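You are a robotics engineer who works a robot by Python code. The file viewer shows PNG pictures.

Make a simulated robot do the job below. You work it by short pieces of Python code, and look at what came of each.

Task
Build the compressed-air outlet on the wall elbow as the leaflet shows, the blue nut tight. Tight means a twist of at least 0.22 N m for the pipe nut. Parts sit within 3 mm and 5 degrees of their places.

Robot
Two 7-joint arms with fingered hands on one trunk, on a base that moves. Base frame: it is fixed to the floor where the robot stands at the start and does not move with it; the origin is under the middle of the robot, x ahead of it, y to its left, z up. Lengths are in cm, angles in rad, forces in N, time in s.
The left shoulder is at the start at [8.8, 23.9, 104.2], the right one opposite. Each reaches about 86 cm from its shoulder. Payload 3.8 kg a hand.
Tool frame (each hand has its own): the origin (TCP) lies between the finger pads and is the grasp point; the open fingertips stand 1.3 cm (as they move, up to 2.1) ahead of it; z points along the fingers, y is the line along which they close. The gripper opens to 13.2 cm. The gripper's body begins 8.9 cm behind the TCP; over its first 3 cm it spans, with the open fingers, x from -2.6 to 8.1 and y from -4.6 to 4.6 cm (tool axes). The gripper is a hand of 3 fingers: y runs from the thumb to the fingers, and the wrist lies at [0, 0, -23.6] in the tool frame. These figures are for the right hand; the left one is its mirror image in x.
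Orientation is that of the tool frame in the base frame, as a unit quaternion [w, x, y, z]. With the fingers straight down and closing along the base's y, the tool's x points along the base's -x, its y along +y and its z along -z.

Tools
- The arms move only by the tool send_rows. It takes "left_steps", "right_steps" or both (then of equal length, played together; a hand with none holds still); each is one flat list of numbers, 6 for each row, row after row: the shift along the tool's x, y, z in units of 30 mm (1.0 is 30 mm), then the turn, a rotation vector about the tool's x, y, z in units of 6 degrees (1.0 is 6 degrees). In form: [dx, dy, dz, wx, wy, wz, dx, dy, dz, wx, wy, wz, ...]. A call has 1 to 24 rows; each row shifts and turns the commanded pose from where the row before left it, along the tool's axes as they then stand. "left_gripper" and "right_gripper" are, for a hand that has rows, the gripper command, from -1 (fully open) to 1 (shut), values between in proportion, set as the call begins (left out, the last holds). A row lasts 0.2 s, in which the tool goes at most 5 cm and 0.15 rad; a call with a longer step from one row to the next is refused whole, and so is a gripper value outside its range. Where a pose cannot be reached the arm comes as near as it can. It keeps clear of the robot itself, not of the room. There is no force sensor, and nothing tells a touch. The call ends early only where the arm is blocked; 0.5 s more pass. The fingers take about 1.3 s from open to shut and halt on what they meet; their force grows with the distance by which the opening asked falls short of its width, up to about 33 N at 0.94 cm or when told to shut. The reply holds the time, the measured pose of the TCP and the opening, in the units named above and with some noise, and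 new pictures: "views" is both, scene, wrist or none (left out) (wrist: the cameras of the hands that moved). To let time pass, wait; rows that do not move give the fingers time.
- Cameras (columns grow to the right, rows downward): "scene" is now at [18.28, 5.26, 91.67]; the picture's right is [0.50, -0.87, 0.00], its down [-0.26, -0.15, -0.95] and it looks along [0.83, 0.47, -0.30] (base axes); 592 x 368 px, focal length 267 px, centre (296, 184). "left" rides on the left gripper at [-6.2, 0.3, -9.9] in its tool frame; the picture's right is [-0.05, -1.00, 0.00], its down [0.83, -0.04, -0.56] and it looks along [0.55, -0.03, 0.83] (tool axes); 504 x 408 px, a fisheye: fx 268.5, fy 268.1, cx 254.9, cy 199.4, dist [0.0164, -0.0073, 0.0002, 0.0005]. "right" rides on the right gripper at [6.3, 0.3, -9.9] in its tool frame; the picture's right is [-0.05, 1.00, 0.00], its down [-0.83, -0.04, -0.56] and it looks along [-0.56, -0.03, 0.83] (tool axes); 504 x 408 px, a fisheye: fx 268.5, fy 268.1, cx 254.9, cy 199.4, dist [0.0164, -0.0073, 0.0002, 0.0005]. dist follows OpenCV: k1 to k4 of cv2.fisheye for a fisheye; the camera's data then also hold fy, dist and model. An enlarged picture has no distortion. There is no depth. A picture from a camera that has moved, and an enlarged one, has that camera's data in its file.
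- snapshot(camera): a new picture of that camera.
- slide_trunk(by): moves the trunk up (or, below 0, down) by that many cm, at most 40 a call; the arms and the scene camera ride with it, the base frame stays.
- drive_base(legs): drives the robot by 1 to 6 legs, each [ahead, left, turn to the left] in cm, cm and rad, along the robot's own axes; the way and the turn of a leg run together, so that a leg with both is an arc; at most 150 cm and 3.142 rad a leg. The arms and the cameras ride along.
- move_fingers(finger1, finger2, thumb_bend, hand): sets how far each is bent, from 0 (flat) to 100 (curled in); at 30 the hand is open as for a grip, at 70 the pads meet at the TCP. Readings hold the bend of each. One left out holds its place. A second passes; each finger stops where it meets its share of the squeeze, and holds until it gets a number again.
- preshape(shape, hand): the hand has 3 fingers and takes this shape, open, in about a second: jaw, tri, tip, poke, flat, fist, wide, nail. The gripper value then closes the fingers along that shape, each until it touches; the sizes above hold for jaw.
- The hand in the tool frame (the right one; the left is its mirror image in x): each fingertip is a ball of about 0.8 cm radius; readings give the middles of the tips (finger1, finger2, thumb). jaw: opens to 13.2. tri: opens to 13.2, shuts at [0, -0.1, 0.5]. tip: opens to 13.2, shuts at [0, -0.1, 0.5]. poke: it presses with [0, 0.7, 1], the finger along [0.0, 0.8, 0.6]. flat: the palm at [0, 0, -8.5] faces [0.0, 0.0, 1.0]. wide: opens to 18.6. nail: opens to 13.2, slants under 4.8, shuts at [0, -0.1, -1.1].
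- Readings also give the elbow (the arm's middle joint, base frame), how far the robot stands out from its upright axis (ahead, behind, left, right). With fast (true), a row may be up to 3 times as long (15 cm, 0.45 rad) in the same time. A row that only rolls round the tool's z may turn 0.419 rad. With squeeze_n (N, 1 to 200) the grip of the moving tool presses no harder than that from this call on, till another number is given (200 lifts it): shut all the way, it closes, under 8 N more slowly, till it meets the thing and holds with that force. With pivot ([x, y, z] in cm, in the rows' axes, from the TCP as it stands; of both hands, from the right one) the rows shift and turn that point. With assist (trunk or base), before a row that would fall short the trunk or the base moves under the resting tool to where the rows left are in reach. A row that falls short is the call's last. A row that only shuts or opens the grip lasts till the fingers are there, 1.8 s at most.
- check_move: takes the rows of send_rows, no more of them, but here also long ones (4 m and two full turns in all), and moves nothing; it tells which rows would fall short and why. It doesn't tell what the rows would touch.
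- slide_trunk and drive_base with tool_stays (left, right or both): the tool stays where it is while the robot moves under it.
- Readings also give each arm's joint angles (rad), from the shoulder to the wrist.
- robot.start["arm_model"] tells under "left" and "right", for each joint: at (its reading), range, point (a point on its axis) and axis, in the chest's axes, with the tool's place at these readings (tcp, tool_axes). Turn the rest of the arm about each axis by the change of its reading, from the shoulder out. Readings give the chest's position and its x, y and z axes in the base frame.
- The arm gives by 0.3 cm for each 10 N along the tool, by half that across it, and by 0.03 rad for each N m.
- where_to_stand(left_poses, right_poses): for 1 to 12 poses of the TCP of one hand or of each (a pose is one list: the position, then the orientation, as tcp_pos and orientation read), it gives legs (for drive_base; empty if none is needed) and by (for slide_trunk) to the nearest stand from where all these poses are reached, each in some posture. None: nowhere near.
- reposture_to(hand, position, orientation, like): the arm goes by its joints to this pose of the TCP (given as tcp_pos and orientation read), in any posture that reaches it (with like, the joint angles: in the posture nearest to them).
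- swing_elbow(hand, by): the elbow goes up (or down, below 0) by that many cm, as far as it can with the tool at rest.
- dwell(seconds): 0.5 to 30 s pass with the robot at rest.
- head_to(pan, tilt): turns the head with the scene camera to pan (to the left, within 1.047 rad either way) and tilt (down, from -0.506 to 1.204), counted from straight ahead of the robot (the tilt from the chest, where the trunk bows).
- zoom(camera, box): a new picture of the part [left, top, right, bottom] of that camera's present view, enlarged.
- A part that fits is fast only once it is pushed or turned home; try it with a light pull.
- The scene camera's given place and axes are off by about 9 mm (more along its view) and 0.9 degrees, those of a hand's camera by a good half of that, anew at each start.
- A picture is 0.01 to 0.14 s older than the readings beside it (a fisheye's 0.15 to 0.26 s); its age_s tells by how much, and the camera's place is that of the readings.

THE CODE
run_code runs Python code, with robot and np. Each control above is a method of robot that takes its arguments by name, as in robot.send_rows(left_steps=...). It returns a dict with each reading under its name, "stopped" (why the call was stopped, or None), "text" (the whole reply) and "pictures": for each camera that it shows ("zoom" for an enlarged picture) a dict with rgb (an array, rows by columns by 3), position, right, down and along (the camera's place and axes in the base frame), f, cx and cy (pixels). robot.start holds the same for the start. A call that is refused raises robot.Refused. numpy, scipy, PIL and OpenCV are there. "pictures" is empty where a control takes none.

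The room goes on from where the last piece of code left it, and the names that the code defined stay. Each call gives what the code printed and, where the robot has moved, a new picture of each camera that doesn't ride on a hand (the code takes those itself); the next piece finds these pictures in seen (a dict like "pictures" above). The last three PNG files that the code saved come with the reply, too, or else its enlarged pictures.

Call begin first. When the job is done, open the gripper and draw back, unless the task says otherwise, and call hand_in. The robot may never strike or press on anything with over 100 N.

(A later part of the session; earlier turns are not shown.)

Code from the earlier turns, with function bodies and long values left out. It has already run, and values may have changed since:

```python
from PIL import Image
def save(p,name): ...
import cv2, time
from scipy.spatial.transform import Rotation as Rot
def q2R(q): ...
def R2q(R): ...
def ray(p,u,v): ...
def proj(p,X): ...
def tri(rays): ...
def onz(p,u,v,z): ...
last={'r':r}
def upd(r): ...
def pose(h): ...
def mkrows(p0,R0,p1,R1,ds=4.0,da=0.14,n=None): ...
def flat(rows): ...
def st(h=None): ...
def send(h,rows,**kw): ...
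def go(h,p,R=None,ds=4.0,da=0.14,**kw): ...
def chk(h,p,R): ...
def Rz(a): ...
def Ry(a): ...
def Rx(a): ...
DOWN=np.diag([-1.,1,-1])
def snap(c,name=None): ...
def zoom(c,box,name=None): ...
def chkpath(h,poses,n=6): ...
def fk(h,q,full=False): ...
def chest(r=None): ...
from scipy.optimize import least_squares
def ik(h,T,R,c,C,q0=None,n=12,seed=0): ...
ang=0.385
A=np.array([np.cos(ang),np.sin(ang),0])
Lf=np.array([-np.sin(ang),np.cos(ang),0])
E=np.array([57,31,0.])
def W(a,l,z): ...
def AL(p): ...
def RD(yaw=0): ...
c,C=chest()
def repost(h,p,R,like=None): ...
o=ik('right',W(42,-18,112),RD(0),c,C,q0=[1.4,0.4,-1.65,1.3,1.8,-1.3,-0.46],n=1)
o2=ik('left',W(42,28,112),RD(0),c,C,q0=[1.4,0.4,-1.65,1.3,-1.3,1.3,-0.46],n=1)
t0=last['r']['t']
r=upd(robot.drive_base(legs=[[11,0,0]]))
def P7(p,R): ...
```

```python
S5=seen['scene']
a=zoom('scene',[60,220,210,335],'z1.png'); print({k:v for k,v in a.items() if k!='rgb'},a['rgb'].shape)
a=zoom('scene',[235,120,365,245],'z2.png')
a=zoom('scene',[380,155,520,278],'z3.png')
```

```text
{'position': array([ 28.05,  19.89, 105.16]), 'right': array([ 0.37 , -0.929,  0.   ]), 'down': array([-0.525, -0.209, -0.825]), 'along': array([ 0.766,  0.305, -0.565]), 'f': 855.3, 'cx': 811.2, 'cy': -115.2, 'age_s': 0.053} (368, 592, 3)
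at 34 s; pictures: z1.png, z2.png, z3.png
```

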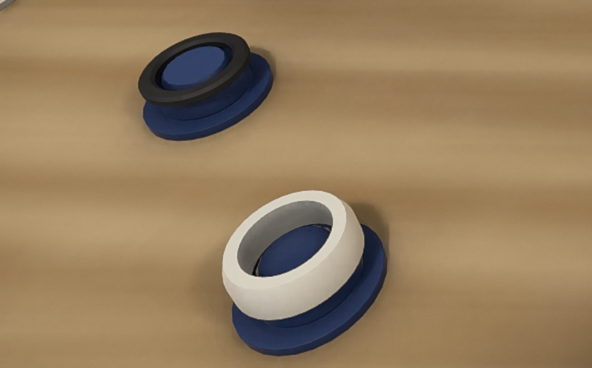

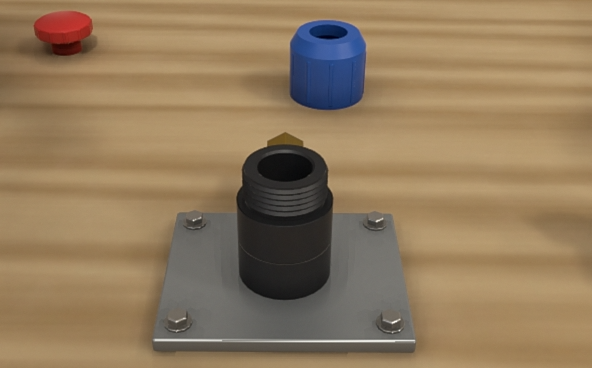

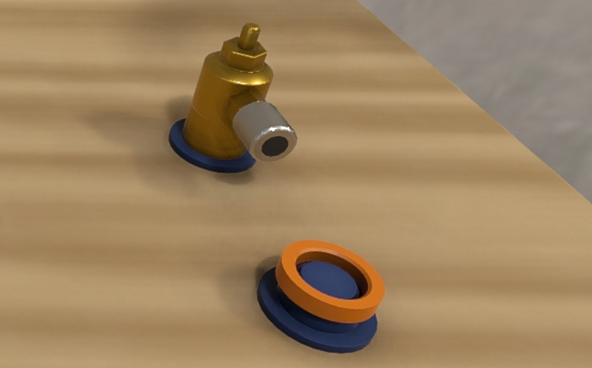

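```python
CMD={}
def sync(h): CMD[h]=pose(h)
def mv(h,p=None,R=None,ds=3.0,da=0.13,n=None,**kw):
    p0,R0=CMD[h]
    p=p0 if p is None else np.array(p,float); R=R0 if R is None else R
    r=send(h,mkrows(p0,R0,p,R,ds,da,n),**kw)
    if r['stopped'] or 'short' in r['text']:
        print('!!',r['text'].split('head pan')[-1]); sync(h)
    else: CMD[h]=(p.copy(),R.copy())
    return r
def err(h):
    p,R=pose(h); pc,Rc=CMD[h]
    return AL(p-pc), AL(Rot.from_matrix(R@Rc.T).as_rotvec())
def zat(cam,X,half,base=None,name=None):
    base=base or snap(cam)
    u,v=proj(base,X); w,hh=base['rgb'].shape[1],base['rgb'].shape[0]
    hy=half*hh/w
    u=np.clip(u,half,w-half); v=np.clip(v,hy,hh-hy)
    p=zoom(cam,[u-half,v-hy,u+half,v+hy],name); p['cam']=cam
    return p
def mont(ims,name,cols=2,scale=1):
    ims=[i['rgb'] if isinstance(i,dict) else i for i in ims]
    H=max(i.shape[0] for i in ims);Wd=max(i.shape[1] for i in ims)
    rows=(len(ims)+cols-1)//cols
    M=np.zeros((rows*H,cols*Wd,3),np.uint8)
    for k,i in enumerate(ims): M[(k//cols)*H:(k//cols)*H+i.shape[0],(k%cols)*Wd:(k%cols)*Wd+i.shape[1]]=i
    if scale!=1: M=cv2.resize(M,None,fx=scale,fy=scale,interpolation=cv2.INTER_AREA)
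    Image.fromarray(M).save(name)
sync('left');sync('right')
mv('right',W(48,-26,112))
PL=np.array([57,31,80.6])
calL=[]
for (a_,l_,z_,yaw) in [(64,9,104,0),(69,7.3,98,0),(63,7.3,98,0),(64.5,9,98,50),(64.5,7,98,100)]:
    r=mv('left',W(a_,l_,z_),RD(yaw)); upd(robot.dwell(seconds=0.5))
    b=snap('left'); z=zat('left',PL,85,b); z['pose']=pose('left'); z['cmd']=CMD['left']; z['base']=b; calL.append(z)
    print(err('left'),last['r']['left_joint angles'])
mont(calL,'m.png',3)
print({k:v for k,v in z.items() if k not in('rgb','base')})
```

```text
(array([-0.039, -0.003,  0.12 ]), array([-0.   , -0.002, -0.003])) [1.958, 0.574, -1.552, 1.251, -1.211, 1.477, -0.525]
(array([-0.03 ,  0.078,  0.28 ]), array([ 0.   ,  0.   , -0.003])) [1.859, 0.379, -1.578, 0.897, -1.257, 1.447, -0.705]
(array([-0.025,  0.09 ,  0.15 ]), array([ 0.   ,  0.   , -0.003])) [1.894, 0.518, -1.606, 1.285, -1.257, 1.365, -0.469]
(array([0.056, 0.08 , 0.15 ]), array([-0.002,  0.001, -0.001])) [1.916, 0.538, -1.672, 1.246, -1.199, 1.335, 0.328]
(array([0.06 , 0.039, 0.1  ]), array([-0.002, -0.001,  0.003])) [1.974, 0.464, -1.77, 1.182, -1.098, 1.285, 1.178]
{'position': array([ 53.72,  35.75, 108.05]), 'right': array([0.818, 0.575, 0.   ]), 'down': array([ 0.477, -0.679,  0.558]), 'along': array([ 0.321, -0.457, -0.83 ]), 'f': 660.9, 'cx': 254.8, 'cy': 550.5, 'age_s': 0.192, 'cam': 'left', 'pose': (array([57.19, 30.77, 98.1 ]), array([[ 0.534, -0.846,  0.002],
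       [-0.846, -0.534, -0.001],
       [ 0.002, -0.001, -1.   ]])), 'cmd': (array([57.15 , 30.711, 98.   ]), array([[ 0.531, -0.848,  0.   ],
       [-0.848, -0.531,  0.   ],
       [ 0.   ,  0.   , -1.   ]]))}
at 46 s; pictures: scene, m.png
```

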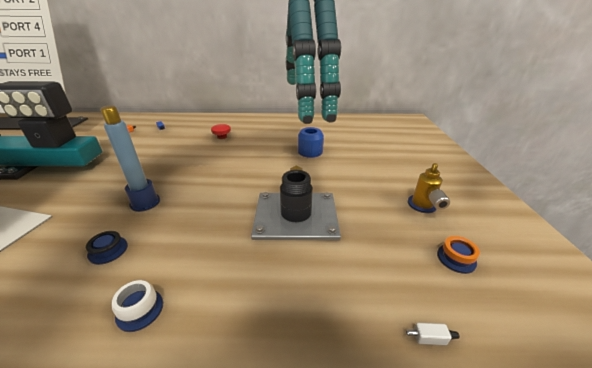

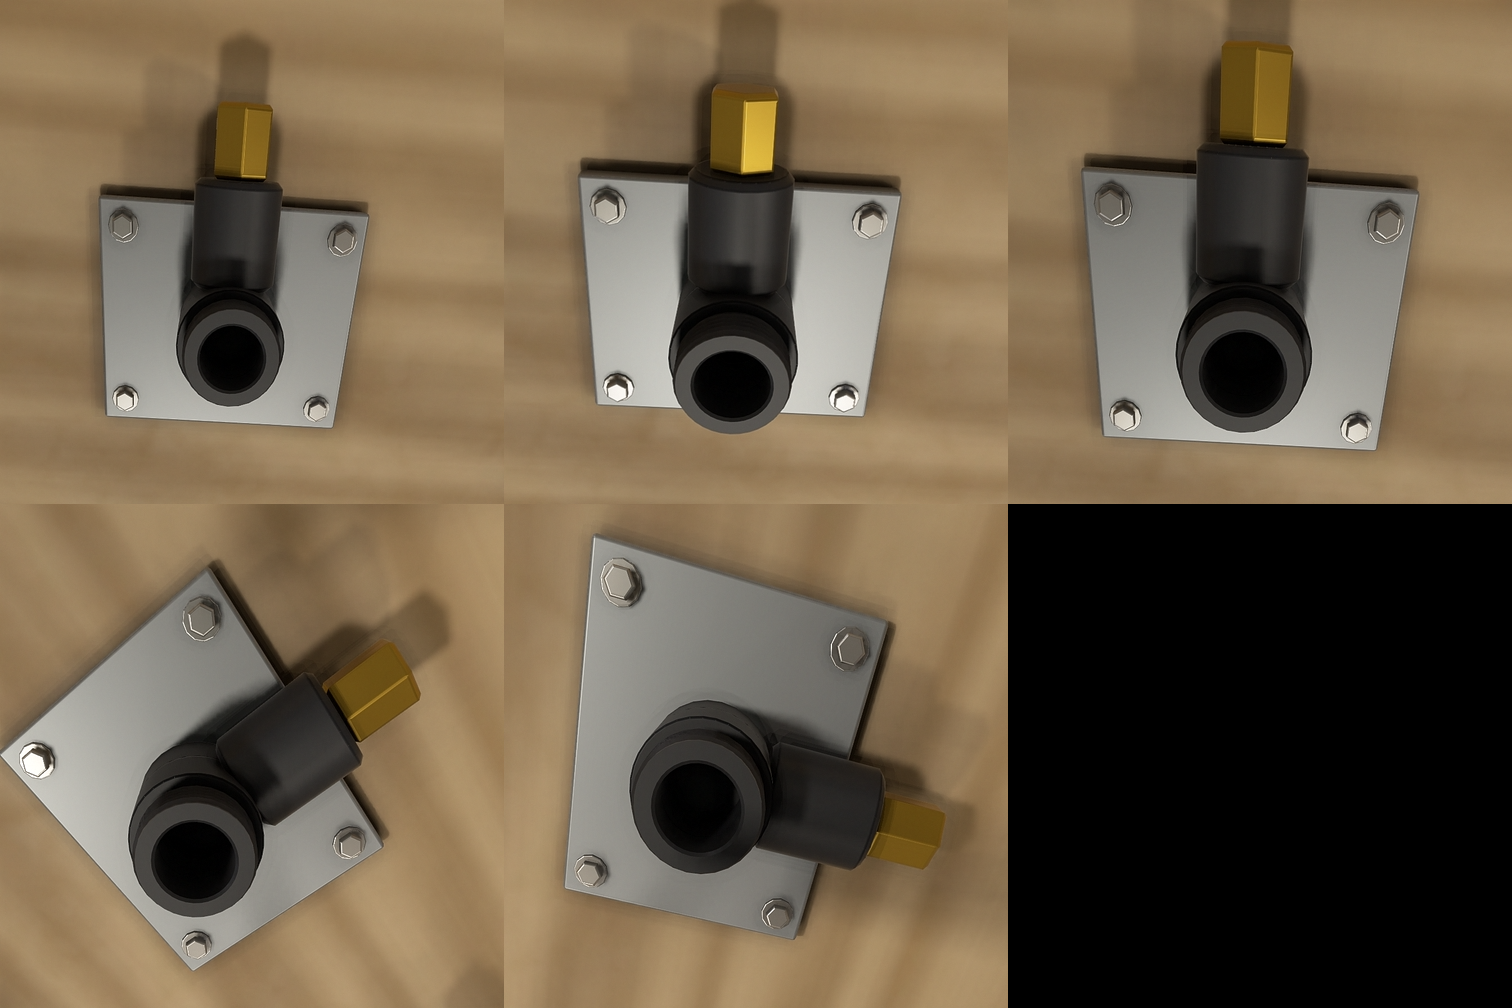

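```python
def calshot(h,lst,X=PL,half=95):
    upd(robot.dwell(seconds=0.5))
    b=snap(h); z=zat(h,X,half,b); z['pose']=pose(h); z['cmd']=CMD[h]; z['base']=b; lst.append(z)
    print(err(h),last['r'][h+'_joint angles'])
def tilt(axis,deg): return Rot.from_rotvec(axis*np.radians(deg)).as_matrix()
for (a_,l_,z_,R) in [(64.5,7,98,RD(170)),(64.5,7.3,92,RD(120)),(64.5,7.3,92,RD(20)),(64.5,7,98,RD(-60)),(64.5,7,98,RD(-120)),(64.5,9,101,RD(-20)),(64,5,99,tilt(A,-15)@RD(0))]:
    mv('left',W(a_,l_,z_),R); calshot('left',calL)
mv('left',W(52,36,112),RD(0))
mont(calL[5:],'m.png',4,0.75)
```

```text
(array([0.062, 0.071, 0.13 ]), array([-0.001, -0.004, -0.004])) [2.054, 0.442, -1.915, 1.183, -0.958, 1.206, 2.347]
(array([ 0.287, -0.018,  0.02 ]), array([-0.   ,  0.003, -0.004])) [1.899, 0.421, -1.838, 1.169, -1.124, 1.182, 1.524]
(array([ 0.055,  0.022, -0.09 ]), array([ 0.004,  0.002, -0.002])) [1.822, 0.443, -1.686, 1.185, -1.274, 1.272, -0.173]
(array([ 0.058,  0.169, -0.01 ]), array([-0.   ,  0.003, -0.002])) [1.84, 0.478, -1.524, 1.185, -1.319, 1.433, -1.559]
(array([0.106, 0.074, 0.07 ]), array([ 0.001,  0.003, -0.001])) [1.815, 0.476, -1.475, 1.187, -1.36, 1.463, -2.599]
(array([ 0.055, -0.028,  0.09 ]), array([-0.001, -0.002, -0.002])) [1.906, 0.548, -1.571, 1.23, -1.241, 1.431, -0.885]
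(array([0.111, 0.053, 0.08 ]), array([-0.   , -0.002,  0.001])) [1.813, 0.606, -1.517, 1.323, -1.204, 1.197, -0.536]
at 68 s; pictures: scene, m.png
```

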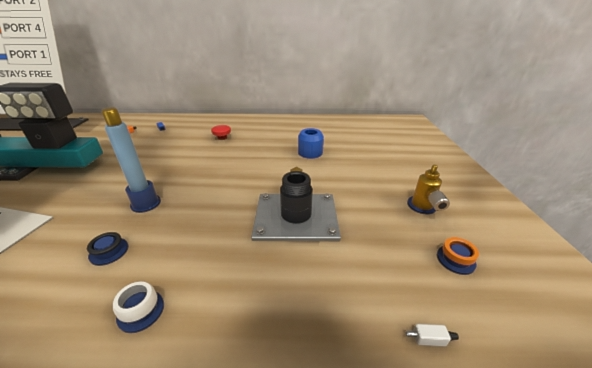

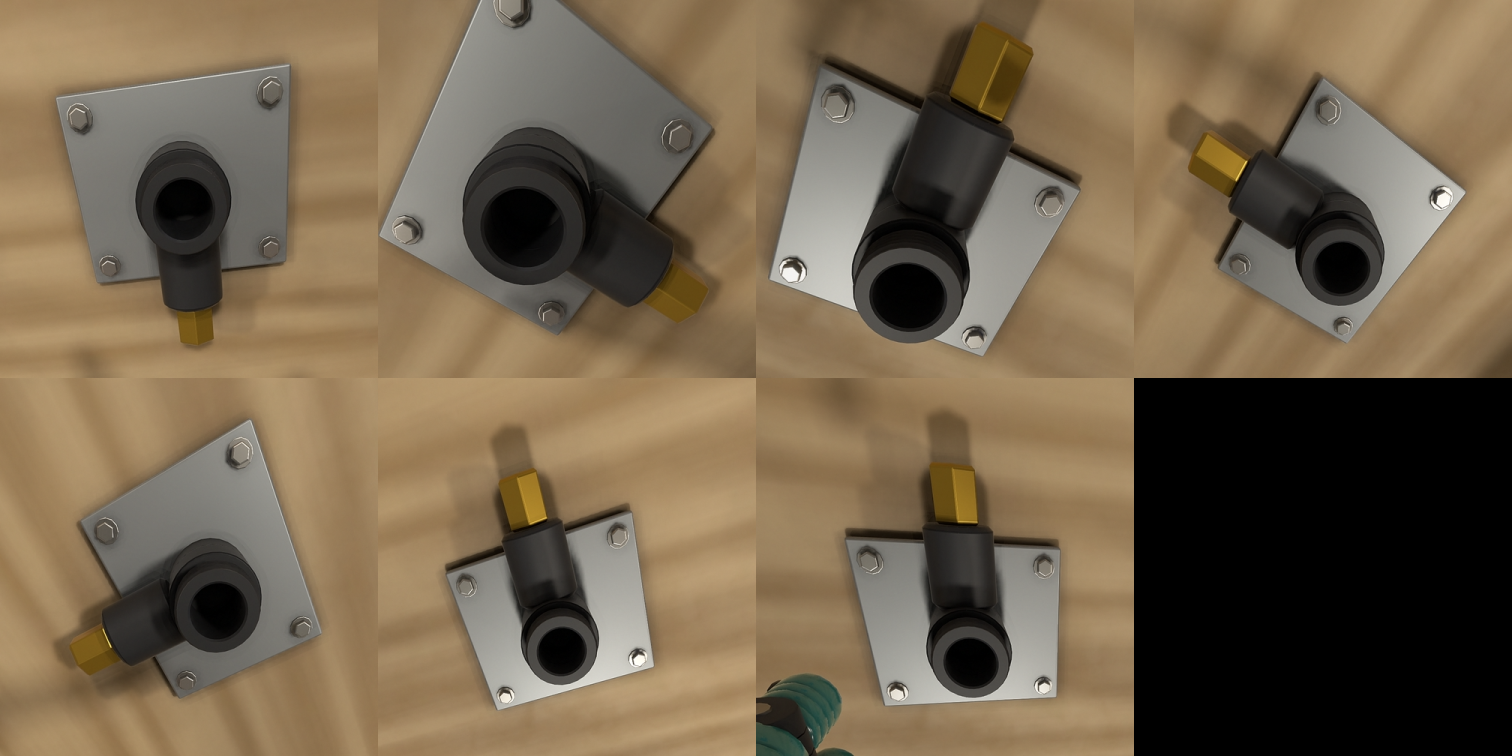

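```python
calR=[]
for (a_,l_,z_,R) in [(64,6,104,RD(0)),(60,7.3,98,RD(0)),(64.5,7.3,98,RD(60)),(64.5,7.3,98,RD(120)),(64.5,7.3,92,RD(80)),(64.5,7.3,92,RD(-20)),(64.5,7,98,RD(-70)),(64.5,7,98,RD(-130)),(64.5,7,98,RD(-175)),(64.5,5,101,RD(-60)),(63,9,99,tilt(A,15)@RD(0))]:
    mv('right',W(a_,l_,z_),R); calshot('right',calR)
mv('right',W(52,-16,106),RD(0))
mont(calR,'m.png',4,0.75)
```

```text
(array([ 0.108, -0.288, -0.2  ]), array([ 0.002, -0.   , -0.003])) [1.922, 0.59, -1.506, 1.262, 1.89, -1.496, -0.531]
(array([ 0.142, -0.165, -0.04 ]), array([ 0.004, -0.001, -0.003])) [1.857, 0.592, -1.557, 1.457, 1.826, -1.368, -0.368]
(array([ 0.222,  0.008, -0.18 ]), array([-0.006,  0.004, -0.003])) [1.813, 0.504, -1.492, 1.21, 1.789, -1.452, -1.567]
(array([ 0.211, -0.074, -0.08 ]), array([-0.007,  0.001, -0.002])) [1.784, 0.504, -1.442, 1.215, 1.742, -1.484, -2.608]
(array([ 0.224, -0.068, -0.04 ]), array([-0.006, -0.001,  0.002])) [1.717, 0.473, -1.51, 1.21, 1.702, -1.379, -1.906]
(array([ 0.12 , -0.005, -0.13 ]), array([0.003, 0.003, 0.004])) [1.745, 0.468, -1.573, 1.199, 1.766, -1.335, -0.18]
(array([-0.023, -0.165, -0.06 ]), array([-0.   , -0.003,  0.001])) [1.874, 0.522, -1.604, 1.232, 1.878, -1.377, 0.689]
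(array([0.024, 0.032, 0.   ]), array([-0.003,  0.005,  0.002])) [1.934, 0.513, -1.702, 1.22, 1.972, -1.326, 1.703]
(array([ 0.098, -0.16 , -0.13 ]), array([0.002, 0.002, 0.002])) [1.972, 0.508, -1.778, 1.225, 2.037, -1.274, 2.468]
(array([ 0.147, -0.035, -0.09 ]), array([ 0.   , -0.003,  0.002])) [1.89, 0.592, -1.555, 1.267, 1.88, -1.438, 0.494]
(array([ 0.046,  0.002, -0.03 ]), array([-0.004,  0.001,  0.001])) [1.738, 0.653, -1.403, 1.401, 1.838, -1.265, -0.501]
at 101 s; pictures: scene, m.png
```

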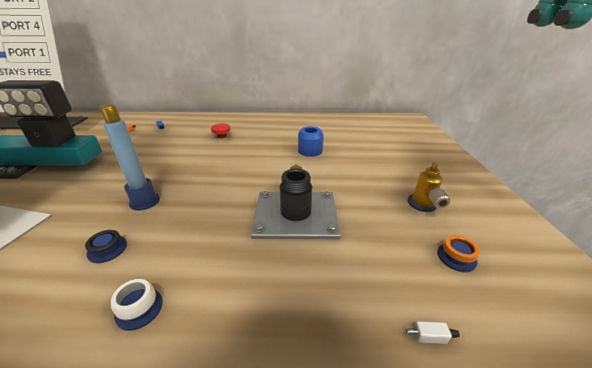

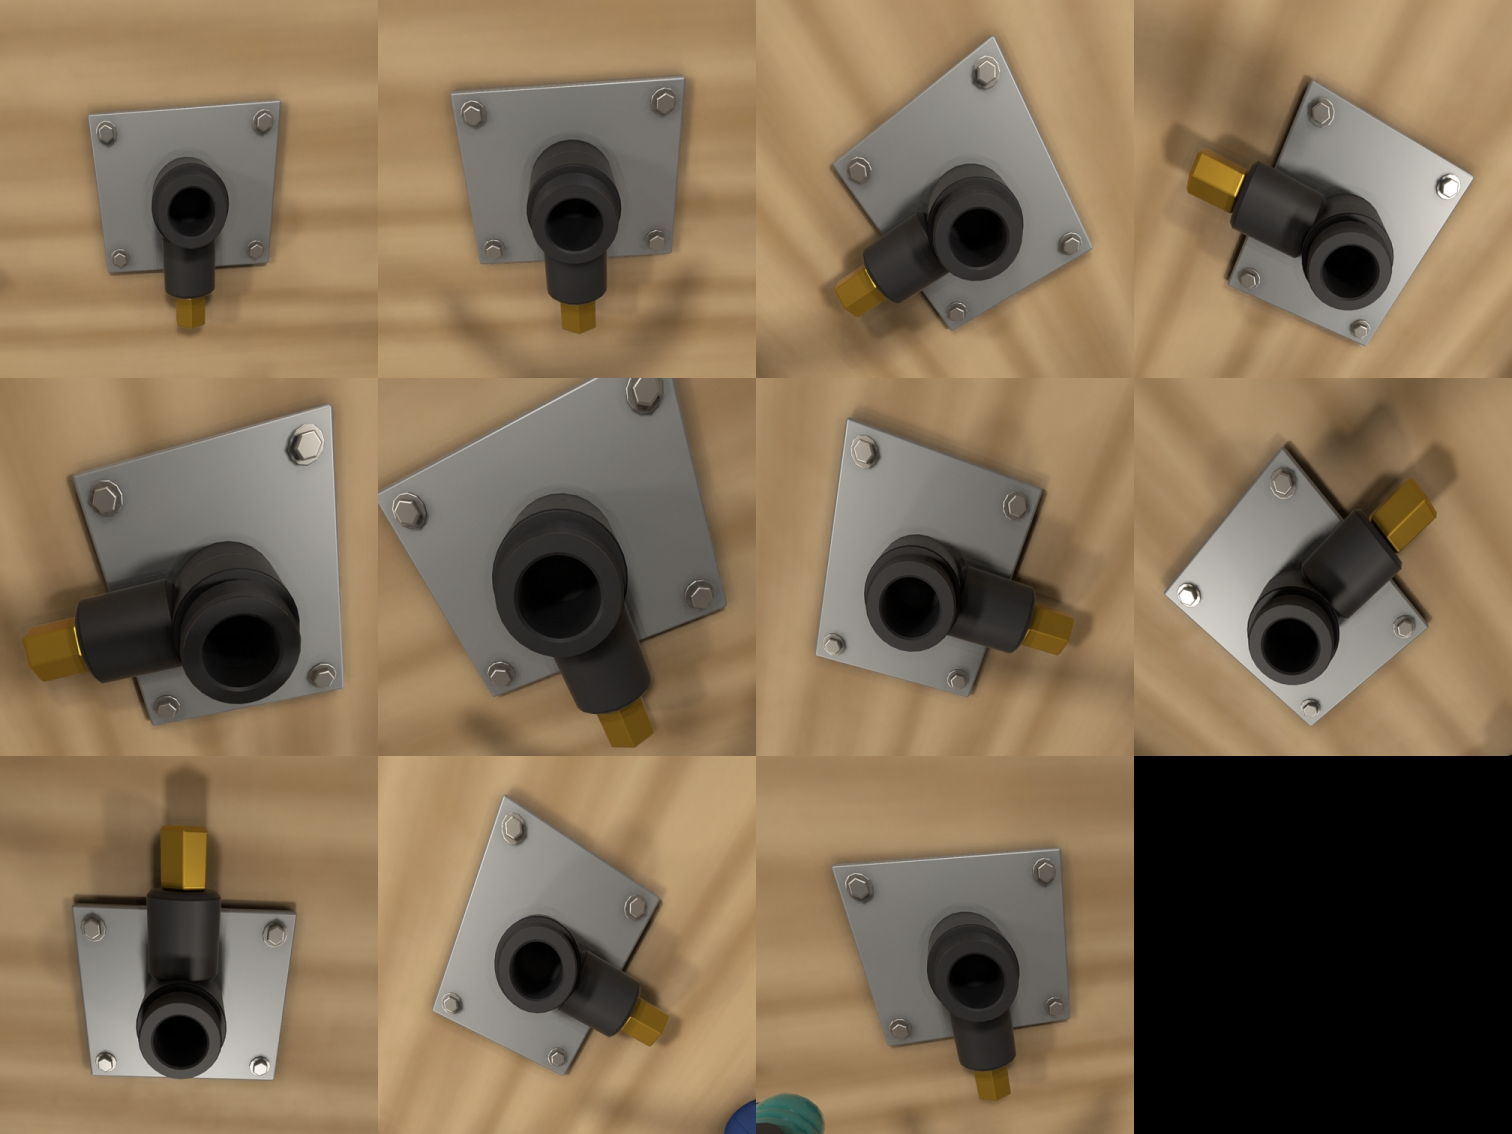

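```python
from scipy.ndimage import map_coordinates, gaussian_filter
HE={'left':np.zeros(6),'right':np.zeros(6),'scene':np.zeros(6)}
def cor(p,he=None,ex=None):
    he=HE[p['cam']] if he is None else he
    if ex is not None: he=he+ex
    M=np.array([p['right'],p['down'],p['along']],float).T
    U,_,Vt=np.linalg.svd(M); M=U@Vt
    q=dict(p); q['position']=np.array(p['position'])+M@he[:3]
    M2=M@Rot.from_rotvec(he[3:]).as_matrix(); q['right'],q['down'],q['along']=M2.T
    return q
def projN(p,X):
    d=np.atleast_2d(X)-p['position']; z=d@p['along']
    return np.c_[p['cx']+p['f']*(d@p['right'])/z,p['cy']+p['f']*(d@p['down'])/z]
def corners(g):
    a,l,z,yaw,da,dl=g[:6]; ca=Rz(np.degrees(yaw))@A; cl=Rz(np.degrees(yaw))@Lf; c=W(a,l,z)
    return np.array([c+ca*da+cl*dl,c+ca*da-cl*dl,c-ca*da-cl*dl,c-ca*da+cl*dl])
picks=[(calL[0],[(100,197),(368,216),(332,428),(107,415),(230,359)]),
(calL[1],[(77,177),(396,193),(359,416),(93,403),(228,385)]),
(calL[2],[(74,168),(410,192),(368,450),(96,436),(235,372)]),
(calL[3],[(208,64),(383,342),(193,465),(1,249),(193,356)]),
(calL[4],[(383,119),(290,434),(61,383),(90,31),(191,301)]),
(calL[5],np.array([(98,283),(287,262),(290,65),(56,97),(184,203)])[[1,0,3,2,4]]/0.75),
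(calL[9],(np.array([(80,522),(178,697),(322,632),(251,420),(218,608)])-[0,378])[[1,0,3,2,4]]/0.75),
(calR[0],np.array([(268,262),(109,273),(89,115),(280,100),(192,207)])/0.75),
(calR[2],(np.array([(951,330),(833,166),(993,37),(1092,248),(978,236)])-[756,0])/0.75),
(calR[6],(np.array([(1043,490),(970,695),(816,655),(848,419),(910,600)])-[756,378])/0.75),
(calR[8],(np.array([(73,906),(296,913),(273,1079),(92,1074),(181,1041)])-[0,756])/0.75)]
def f(x):
    g=x[:9]; he={'left':x[9:15],'right':x[15:21]}
    X=np.vstack([corners(g),W(*g[6:9])]); out=[]
    for p,uv in picks: out.append((projN(cor(p,he[p['cam']]),X)-np.array(uv)).ravel()/2.5)
    out.append(x[9:]/np.tile([.4,.4,.4,.008,.008,.008],2))
    return np.concatenate(out)
o=least_squares(f,np.r_[64.5,7.3,80.6,0,5,6,64.5,7.3,87,np.zeros(12)],loss='soft_l1')
print(o.x[:9],o.x[9:15],o.x[15:]); print(np.round(f(o.x)[:-12].reshape(-1,10)*2.5,0))
X0=o.x.copy()
```

```text
[62.885  7.643 81.656  0.004  4.922  5.909 62.735  7.627 87.366] [ 0.102  0.313 -0.147  0.     0.012 -0.007] [ 0.075 -0.181  0.243 -0.005 -0.001  0.002]
[[ 0. -0.  0. -1. -0. -0. -0. -0.  1.  0.]
 [-1. -1.  1.  1.  1. -0.  1.  1.  1. -3.]
 [-4.  2. -4.  0. -3.  1. -4.  1. -4.  3.]
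 [ 2.  1.  2. -0.  1.  1.  1.  1.  1. -1.]
 [-0. -2.  1. -1.  0. -1. -0. -1. -1. -2.]
 [-0. -3.  2. -2.  2. -2.  2. -4.  1.  0.]
 [ 1.  4. -0.  3. -2.  3. -2.  5. -0.  4.]
 [-1.  1. -0. -1. -0.  1. -0.  2. -2.  4.]
 [ 0. -2. -2. -6.  1. -7.  1. -3.  1. -5.]
 [-1.  3. -2.  4.  0.  1.  1.  2. -2. 10.]
 [ 0. -2.  1. -1.  1. -0.  1. -1. -0. -0.]]
at 101 s; pictures: none, as the robot has not moved
```

```python
def circ(c,r,n=72,R=None,t0=0,t1=360):
    t=np.radians(np.linspace(t0,t1,n,endpoint=(t1-t0)<360))
    e1,e2=(A,Lf) if R is None else (R@A,R@Lf)
    return np.array(c)+r*(np.outer(np.cos(t),e1)+np.outer(np.sin(t),e2))
def edges(p,uv,nrm,rng,chan,sign=0,minmag=0):
    img=chan(p['rgb'].astype(float)); img=gaussian_filter(img,0.8)
    s=np.arange(-rng,rng+0.01,0.25)
    P=uv[:,None,:]+s[None,:,None]*nrm[:,None,:]
    v=map_coordinates(img,[P[...,1],P[...,0]],order=1,mode='nearest')
    g=np.gradient(v,axis=1)*4; g=np.abs(g) if sign==0 else g*sign
    k=g.argmax(1); m=g.max(1); H,Wd=img.shape
    ok=(k>0)&(k<len(s)-1)&(m>minmag)&(uv[:,0]>4)&(uv[:,0]<Wd-5)&(uv[:,1]>4)&(uv[:,1]<H-5)
    return uv+s[k][:,None]*nrm,ok,m
gray=lambda im: im.mean(2)
satur=lambda im: (im[...,0]-im[...,2])/(im.sum(2)+20)*300
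def normals(uv,closed=True):
    t=(np.roll(uv,-1,0)-np.roll(uv,1,0)) if closed else np.gradient(uv,axis=0)
    t/=np.linalg.norm(t,axis=1)[:,None]; n=np.c_[t[:,1],-t[:,0]]
    return n
views=calL+calR
ss=np.linspace(0.04,0.96,24)
def model(g):
    Cn=corners(g); out=[Cn[i]+np.outer(ss,Cn[(i+1)%4]-Cn[i]) for i in range(4)]
    out.append(circ(W(*g[6:9]),g[9],48)); return out
g=np.r_[X0[:9],1.13]; he={'left':X0[9:15],'right':X0[15:21]}; ex=np.zeros((len(views),6))
for it,rng in enumerate((12,6,3)):
    obs=[]
    for i,p in enumerate(views):
        q=cor(p,he[p['cam']],ex[i]); M=model(g); cen=projN(q,W(*g[:3]))[0]
        for j,Xs in enumerate(M):
            uv=projN(q,Xs); n=normals(uv,j==4); c0=cen if j<4 else uv.mean(0)
            n*=np.sign(((uv-c0)*n).sum(1))[:,None]
            if j<4:
                outw=Xs.mean(0)-W(*g[:3]); outw/=np.linalg.norm(outw)
                if (q['position']-Xs.mean(0))@outw>0.5: continue
                e,ok,m=edges(p,uv,n,rng,satur,1,3)
                if j==0: ok&=np.abs(ss-0.5)>0.25
            else: e,ok,m=edges(p,uv,n,rng,gray,1,2)
            obs.append((i,j,e[ok],n[ok],ok))
    def f(x):
        g=x[:10]; he={'left':x[10:16],'right':x[16:22]}; ex=x[22:].reshape(-1,6); M=model(g)
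        qs=[cor(p,he[p['cam']],ex[i]) for i,p in enumerate(views)]
        out=[((projN(qs[i],M[j][ok])-e)*n).sum(1)/1.0 for i,j,e,n,ok in obs]
        r=np.concatenate(out); r=np.sign(r)*np.sqrt(np.log1p(r**2))
        return np.r_[r,x[10:22]/np.tile([.4,.4,.4,.008,.008,.008],2),(ex/[.05,.05,.05,.002,.002,.002]).ravel()]
    o=least_squares(f,np.r_[g,he['left'],he['right'],ex.ravel()],x_scale='jac',max_nfev=25)
    x=o.x; g=x[:10]; he={'left':x[10:16],'right':x[16:22]}; ex=x[22:].reshape(-1,6)
    print(g,he,'ex sd',ex.std(0),'res',np.median(np.abs(o.fun[:-150])))
cov=np.linalg.inv(o.jac.T@o.jac); print(np.sqrt(np.diag(cov))[:22])
def draw(p,curves,q=None,col=(0,255,0),img=None):
    q=q or cor(p); im=p['rgb'].copy() if img is None else img
    for Xs in curves:
        for u,v in projN(q,Xs):
            if 0<=u<im.shape[1]-1 and 0<=v<im.shape[0]-1: im[int(round(v)),int(round(u))]=col
    return im
mont([draw(views[i],model(g),cor(views[i],he[views[i]['cam']],ex[i])) for i in (1,6,16,17)],'m.png',2)
```

```text
[62.871  7.699 80.874 -0.004  5.017  6.008 62.808  7.671 87.229  1.337] {'left': array([0.049, 0.032, 0.352, 0.002, 0.011, 0.   ]), 'right': array([ 0.059, -0.451,  0.756, -0.002, -0.003,  0.009])} ex sd [0.048 0.039 0.05  0.002 0.002 0.001] res 0.26107002481101443
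[62.866  7.7   80.737 -0.003  5.027  6.018 62.793  7.671 87.072  1.346] {'left': array([ 0.06 , -0.067,  0.413,  0.001,  0.011, -0.001]), 'right': array([ 0.059, -0.497,  0.831, -0.002, -0.003,  0.009])} ex sd [0.045 0.031 0.046 0.002 0.001 0.001] res 0.2655671685364763
[62.865  7.699 80.723 -0.003  5.025  6.016 62.792  7.67  87.072  1.346] {'left': array([ 0.064, -0.071,  0.435,  0.001,  0.011, -0.001]), 'right': array([ 0.054, -0.496,  0.856, -0.001, -0.003,  0.009])} ex sd [0.044 0.032 0.046 0.002 0.001 0.001] res 0.24830773334612702
[0.017 0.017 0.177 0.004 0.018 0.021 0.016 0.016 0.166 0.005 0.032 0.091
 0.128 0.001 0.002 0.003 0.032 0.091 0.128 0.001 0.002 0.003]
at 101 s; pictures: m.png
```

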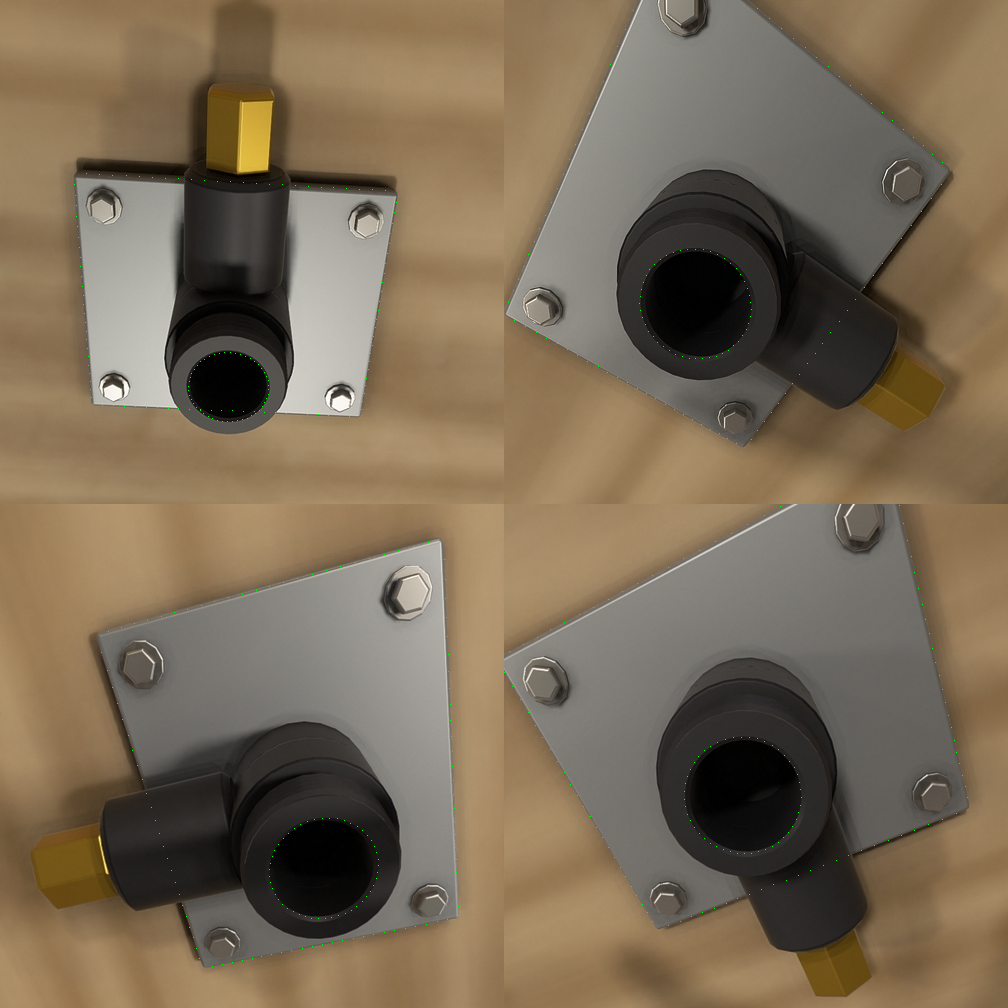

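```python
G=g.copy(); HE['left']=he['left'].copy(); HE['right']=he['right'].copy()
EL=W(*G[6:9]); PL=W(62.8,7.7,83)
plansR=[(W(62.8,-3,95),tilt(A,35)@RD(90)),(W(62.8,0,95),tilt(A,35)@RD(0)),(W(55,5,95),tilt(Lf,-35)@RD(0)),(W(62.8,0,97),tilt(A,30)@RD(-90))]
plansL=[(W(60,17,99),tilt(A,-35)@RD(90)),(W(61,15,97),tilt(A,-35)@RD(0)),(W(56,9,96),tilt(Lf,-35)@RD(0))]
print(chkpath('right',plansR)); print(chkpath('left',plansL))
```

```text
every row is in reach
right fingertips at the last pose, as now bent (base frame): [[64.6, 27.7, 96.9], [65.4, 25.8, 95.7], [51.2, 21.1, 96.4]]
every row is in reach
left fingertips at the last pose, as now bent (base frame): [[47.0, 36.8, 96.4], [45.1, 36.1, 95.0], [51.6, 22.6, 95.8]]
at 101 s; pictures: scene
```

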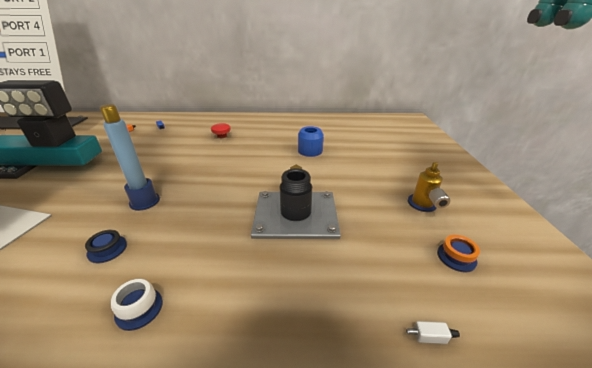

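```python
n0=len(views); new=[]
for p,R in plansR: mv('right',p,R); calshot('right',new,W(62.8,7.7,83),100)
mv('right',W(55,-8,104),RD(0)); mv('right',W(52,-18,106),RD(0))
mv('left',W(56,22,106),RD(40))
for p,R in plansL: mv('left',p,R); calshot('left',new,W(62.8,7.7,83),100)
mv('left',W(56,22,106),RD(0))
views=views+new; ex=np.vstack([ex,np.zeros((len(new),6))])
for it,rng in enumerate((10,6,3)):
    obs=[]
    for i,p in enumerate(views):
        q=cor(p,he[p['cam']],ex[i]); M=model(g); cen=projN(q,W(*g[:3]))[0]
        for j,Xs in enumerate(M):
            uv=projN(q,Xs); n=normals(uv,j==4); c0=cen if j<4 else uv.mean(0)
            n*=np.sign(((uv-c0)*n).sum(1))[:,None]
            if j<4:
                outw=Xs.mean(0)-W(*g[:3]); outw/=np.linalg.norm(outw)
                if (q['position']-Xs.mean(0))@outw>0.5: continue
                e,ok,m=edges(p,uv,n,rng,satur,1,5)
                if j==0: ok&=np.abs(ss-0.5)>0.25
            else: e,ok,m=edges(p,uv,n,rng,gray,1,2)
            obs.append((i,j,e[ok],n[ok],ok))
    o=least_squares(f,np.r_[g,he['left'],he['right'],ex.ravel()],x_scale='jac',max_nfev=25)
    x=o.x; g=x[:10]; he={'left':x[10:16],'right':x[16:22]}; ex=x[22:].reshape(-1,6)
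    print(g,he,'ex sd',ex.std(0),'res',np.median(np.abs(o.fun[:-150])))
cov=np.linalg.inv(o.jac.T@o.jac); print(np.sqrt(np.diag(cov))[:22]); print(ex[n0:])
mont([draw(views[i],model(g),cor(views[i],he[views[i]['cam']],ex[i])) for i in range(n0,len(views))],'m.png',4)
```

```text
(array([ 0.137, -0.115, -0.04 ]), array([-0.002,  0.002, -0.001])) [1.342, 1.031, -1.196, 1.574, 1.981, -1.066, -2.471]
(array([ 0.194, -0.019, -0.04 ]), array([-0.002,  0.001,  0.001])) [1.524, 1.005, -1.44, 1.576, 2.107, -0.923, -0.908]
(array([ 0.388, -0.038,  0.06 ]), array([-0.003,  0.001,  0.006])) [1.962, 0.658, -1.799, 2.189, 1.0, -1.285, 0.529]
(array([0.165, 0.068, 0.03 ]), array([-0.001, -0.003,  0.006])) [1.587, 0.998, -1.428, 1.588, 2.039, -1.011, 0.761]
(array([0.01 , 0.061, 0.16 ]), array([ 0.002, -0.001,  0.   ])) [1.686, 1.141, -1.595, 1.749, -0.927, 0.85, 0.693]
(array([0.032, 0.029, 0.08 ]), array([-0.001,  0.003, -0.002])) [1.492, 1.051, -1.344, 1.689, -1.115, 0.953, -0.778]
(array([ 0.02 , -0.054,  0.21 ]), array([-0.   ,  0.002,  0.005])) [1.899, 0.635, -1.691, 2.126, -2.112, 1.363, 0.464]
[62.863  7.696 80.724 -0.002  5.009  5.999 62.793  7.67  87.032  1.336] {'left': array([ 0.051, -0.104,  0.503,  0.001,  0.011, -0.002]), 'right': array([ 0.037, -0.534,  0.92 , -0.002, -0.002,  0.007])} ex sd [0.043 0.036 0.044 0.002 0.001 0.001] res 0.273929927158053
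[62.866  7.689 80.786 -0.002  4.995  5.985 62.795  7.667 87.038  1.333] {'left': array([ 0.047, -0.12 ,  0.506, -0.   ,  0.012, -0.001]), 'right': array([ 0.043, -0.552,  0.924, -0.003, -0.002,  0.008])} ex sd [0.043 0.039 0.046 0.002 0.001 0.001] res 0.27578127498906096
[62.867  7.69  80.786 -0.003  4.993  5.983 62.793  7.668 87.038  1.332] {'left': array([ 0.058, -0.131,  0.513, -0.001,  0.011, -0.001]), 'right': array([ 0.042, -0.56 ,  0.936, -0.003, -0.003,  0.008])} ex sd [0.042 0.039 0.045 0.002 0.001 0.001] res 0.26105595300018825
[0.015 0.015 0.053 0.002 0.015 0.017 0.013 0.013 0.044 0.004 0.022 0.035
 0.072 0.001 0.001 0.001 0.021 0.034 0.071 0.001 0.001 0.001]
[[-0.025 -0.045  0.008  0.002 -0.002 -0.002]
 [-0.011  0.056 -0.065 -0.002  0.001  0.   ]
 [-0.026  0.034  0.022 -0.001  0.     0.   ]
 [-0.033  0.032 -0.006  0.002 -0.     0.001]
 [-0.048  0.035 -0.018 -0.    -0.     0.   ]
 [ 0.043  0.099 -0.023 -0.002 -0.001 -0.   ]
 [-0.054 -0.035  0.014  0.003 -0.001 -0.   ]]
at 130 s; pictures: scene
```

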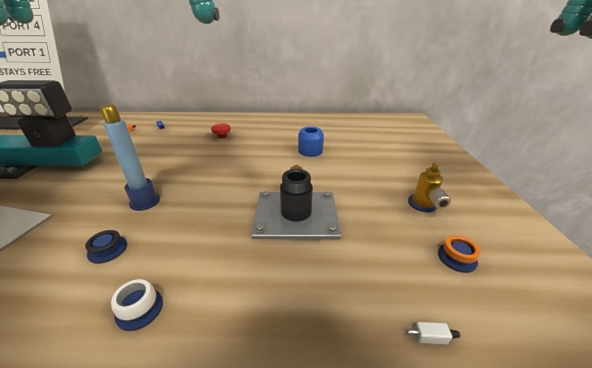

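```python
G=g.copy(); HE['left']=he['left'].copy(); HE['right']=he['right'].copy(); EL=W(*G[6:9])
import pickle; pickle.dump((G,HE),open('cal.pkl','wb'))
def look(cam,X,rad,base=None):
    "zoom on a ball of radius rad round X"
    base=base or snap(cam); base['cam']=cam; q=cor(base)
    u,v=proj(q,X); half=max(rad/np.linalg.norm(X-q['position'])*base['f'],42 if cam!='scene' else 49)
    hy=half if cam!='scene' else half*368/592
    if cam=='scene': 
        hy=max(rad/np.linalg.norm(X-q['position'])*base['f'],31); half=hy*592/368
    H,Wd=base['rgb'].shape[:2]
    box=[max(u-half,0),max(v-hy,0),min(u+half,Wd),min(v+hy,H)]
    p=zoom(cam,box); p['cam']=cam
    if cam!='scene': p['pose']=pose(cam); p['cmd']=CMD[cam]
    return p
def settle(s=0.5): return upd(robot.dwell(seconds=s))
P0=dict(white=W(47.5,23.5,82),black=W(55.5,31,81.5),pipe=W(66,31,88),orange=W(55,-12,81.5),valve=W(65,-12,84),nut=W(82,5,82),red=W(91,25,81))
SV={k:[] for k in P0}
for p,R,names in [(W(48,23,97),RD(0),['white','black']),(W(54,22,97),RD(-90),['white','black','pipe']),(W(65,29,103),RD(-90),['pipe','black']),(W(65,29,103),RD(0),['pipe','black'])]:
    mv('left',p,R); settle(); b=snap('left')
    for k in names: SV[k].append(look('left',P0[k],4 if k!='pipe' else 7,b))
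mont(SV['white']+SV['black'],'m.png',3); mont(SV['pipe'],'m2.png',3)
```

```text
at 141 s; pictures: scene, m.png, m2.png
```

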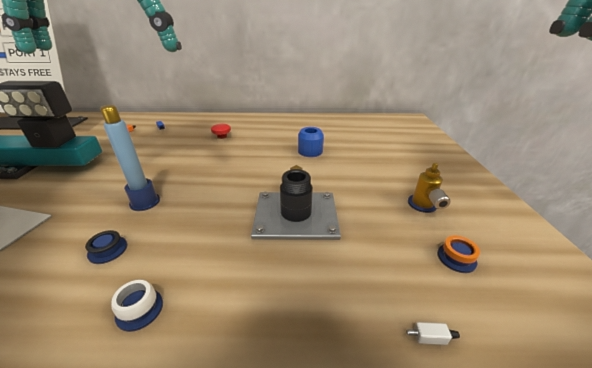

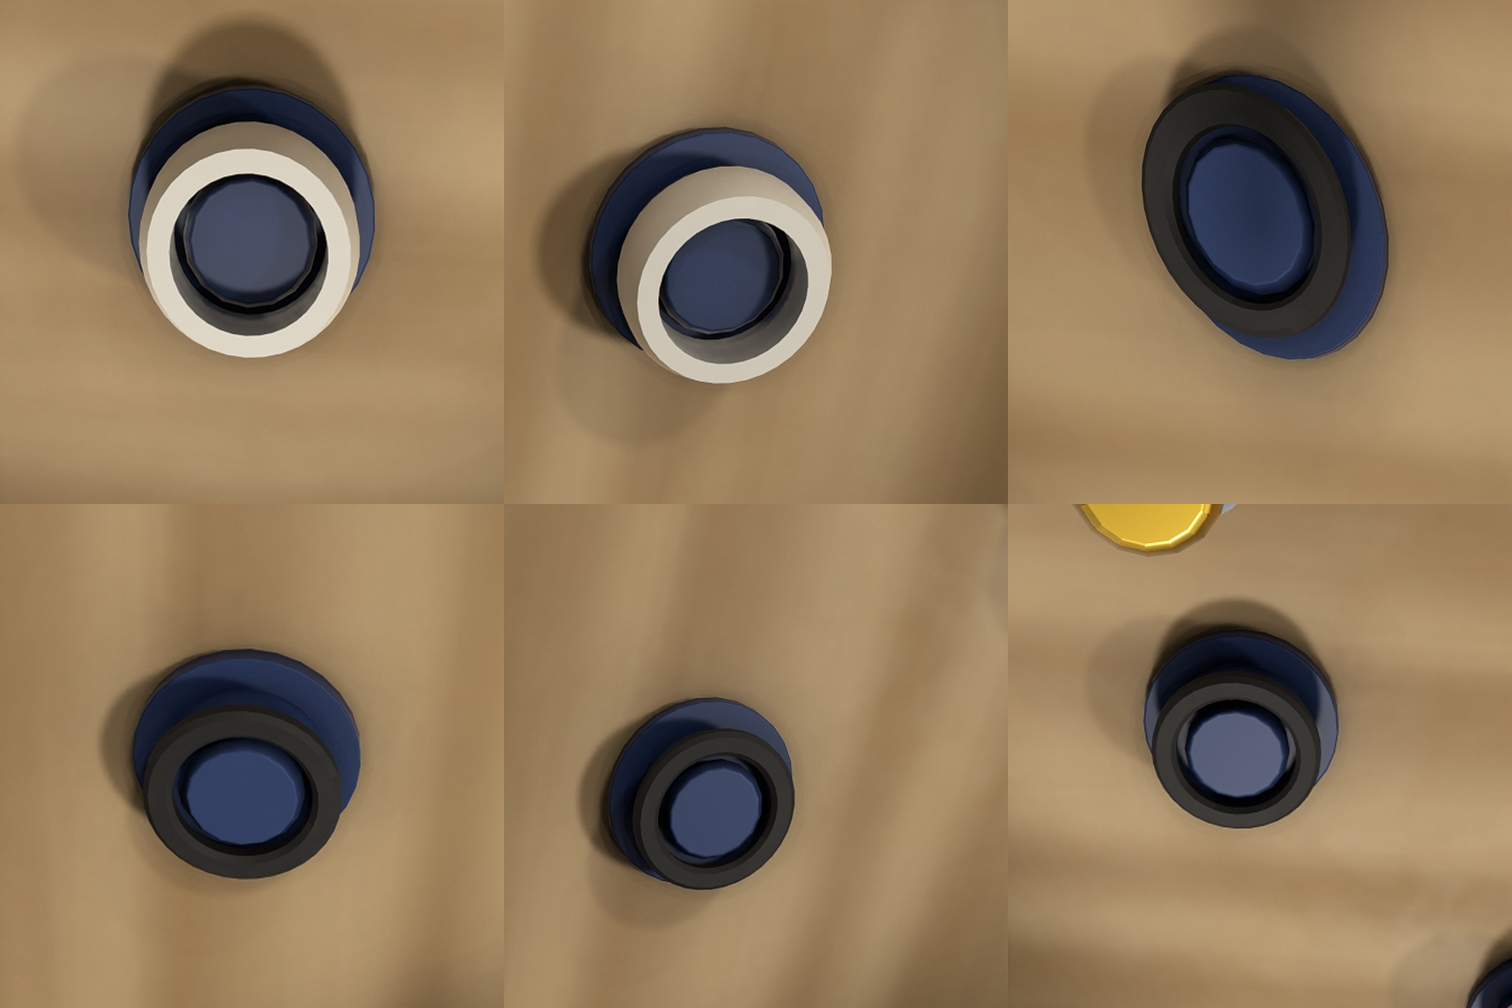

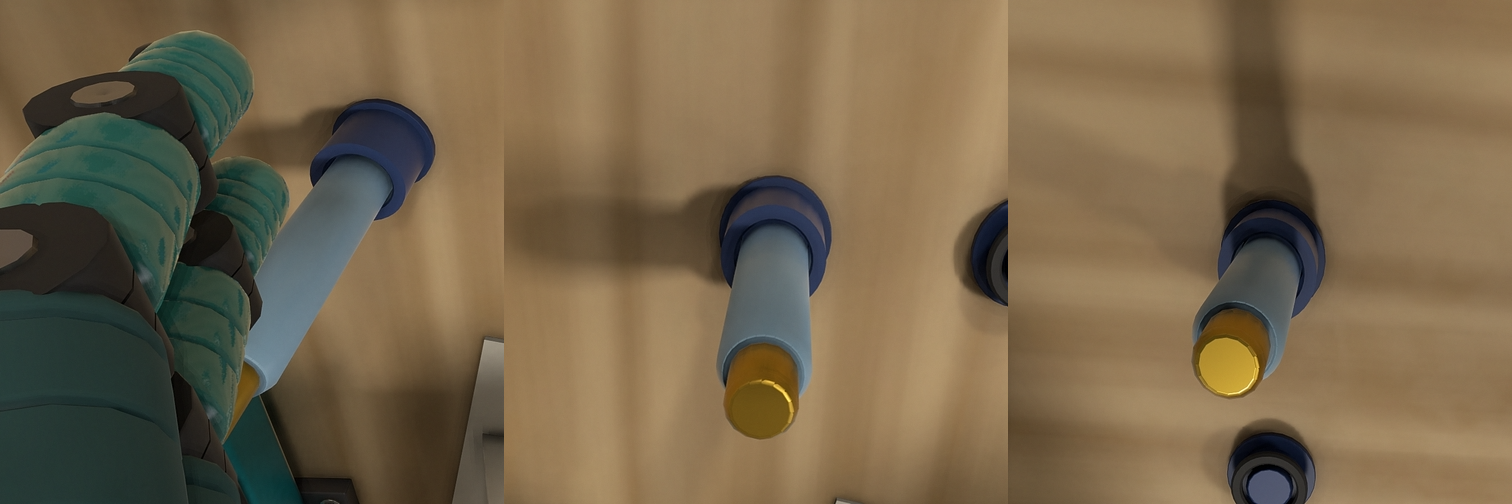

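```python
def T3(lst):
    X,e=tri([ray(cor(p),*uv) for p,uv in lst]); return AL(X),e
def fitcirc(pics,c0,r0,chan=gray,sign=0,rngs=(12,6,3),minmag=2,fix=(),arcs=None,tiltfit=False,verbose=True,n=72):
    "c0 in a,l,z; sign + = brighter outward; arcs: function(q,Xs,c)->mask"
    x=np.r_[c0,r0,0,0].astype(float); qs=[cor(p) for p in pics]
    free=[i for i,k in enumerate(['a','l','z','r','ta','tl']) if k not in fix and (i<4 or tiltfit)]
    mod=lambda x: circ(W(*x[:3]),x[3],n,Rot.from_rotvec(A*x[4]+Lf*x[5]).as_matrix())
    for rng in rngs:
        obs=[]; Xs=mod(x)
        for p,q in zip(pics,qs):
            uv=projN(q,Xs); nn=normals(uv); nn*=np.sign(((uv-uv.mean(0))*nn).sum(1))[:,None]
            e,ok,m=edges(p,uv,nn,rng,chan,sign,minmag)
            if arcs is not None: ok&=arcs(q,Xs,W(*x[:3]))
            obs.append((q,e[ok],nn[ok],ok))
        def ff(y):
            xx=x.copy(); xx[free]=y; Xs=mod(xx)
            return np.concatenate([((projN(q,Xs[ok])-e)*nn).sum(1) for q,e,nn,ok in obs])
        o=least_squares(ff,x[free],loss='cauchy',f_scale=1.0,x_scale=0.01); x[free]=o.x
    if verbose: print('circle',x,'n',len(o.fun),'res',round(np.median(np.abs(o.fun)),2))
    return x
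def far(th=0.0):
    def m(q,Xs,c):
        d=c-q['position']; d[2]=0; d/=np.linalg.norm(d); v=(Xs-c); v/=np.linalg.norm(v,axis=1)[:,None]
        return v@d>th
    return m
def near(th=0.0): return lambda q,Xs,c: ~far(-th)(q,Xs,c)
def C_(x,n=120): return circ(W(*x[:3]),x[3],n,Rot.from_rotvec(A*x[4]+Lf*x[5]).as_matrix() if len(x)>4 else None)
w=T3([(SV['white'][0],(248,254)),(SV['white'][1],(219,290))]); print(w)
k=T3(list(zip(SV['black'],[(239,213),(243,292),(210,308),(229,247)]))); print(k)
pt=T3(list(zip(SV['pipe'][1:],[(258,409),(219,366)]))); print(pt)
pb=T3(list(zip(SV['pipe'],[(357,182),(270,260),(259,269)]))); print(pb)
wi=fitcirc(SV['white'],w[0],1.3,gray,1,minmag=10); wo=fitcirc(SV['white'],wi[:3],1.75,gray,-1,minmag=5)
blue=lambda im: im[...,2]-im[...,0]
kp=fitcirc(SV['black'],k[0],1.0,blue,-1,minmag=3)
ko=fitcirc(SV['black'],kp[:3],1.8,lambda im:im.max(2),1,minmag=3)
kb=fitcirc(SV['black'],[kp[0],kp[1],80.4],2.2,satur,1,minmag=10,arcs=near(-0.1))
pp=fitcirc(SV['pipe'][1:],pt[0],0.75,gray,-1,rngs=(5,3))
mont([draw(SV['white'][0],[C_(wi),C_(wo)]),draw(SV['black'][0],[C_(kp),C_(ko),C_(kb)]),draw(SV['pipe'][1],[C_(pp),C_(np.r_[pb[0],1.25]),C_(np.r_[pb[0],1.9])])],'m.png',3)
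```

```text
(array([47.92 , 23.607, 82.658]), [0.02, 0.02])
(array([55.876, 31.631, 81.824]), [0.17, 0.11, 0.07, 0.04])
(array([65.81 , 31.662, 95.369]), [0.01, 0.01])
(array([65.896, 31.677, 83.335]), [0.03, 0.09, 0.06])
circle [47.954 23.596 82.885  1.3    0.     0.   ] n 88 res 0.21
circle [47.921 23.596 82.784  1.683  0.     0.   ] n 90 res 0.28
circle [55.774 31.696 81.779  1.051  0.     0.   ] n 221 res 0.58
circle [55.799 31.709 81.629  1.92   0.     0.   ] n 181 res 1.01
circle [55.787 31.699 80.333  2.201  0.     0.   ] n 112 res 0.49
circle [65.818 31.625 95.378  0.707  0.     0.   ] n 126 res 0.69
at 141 s; pictures: m.png
```

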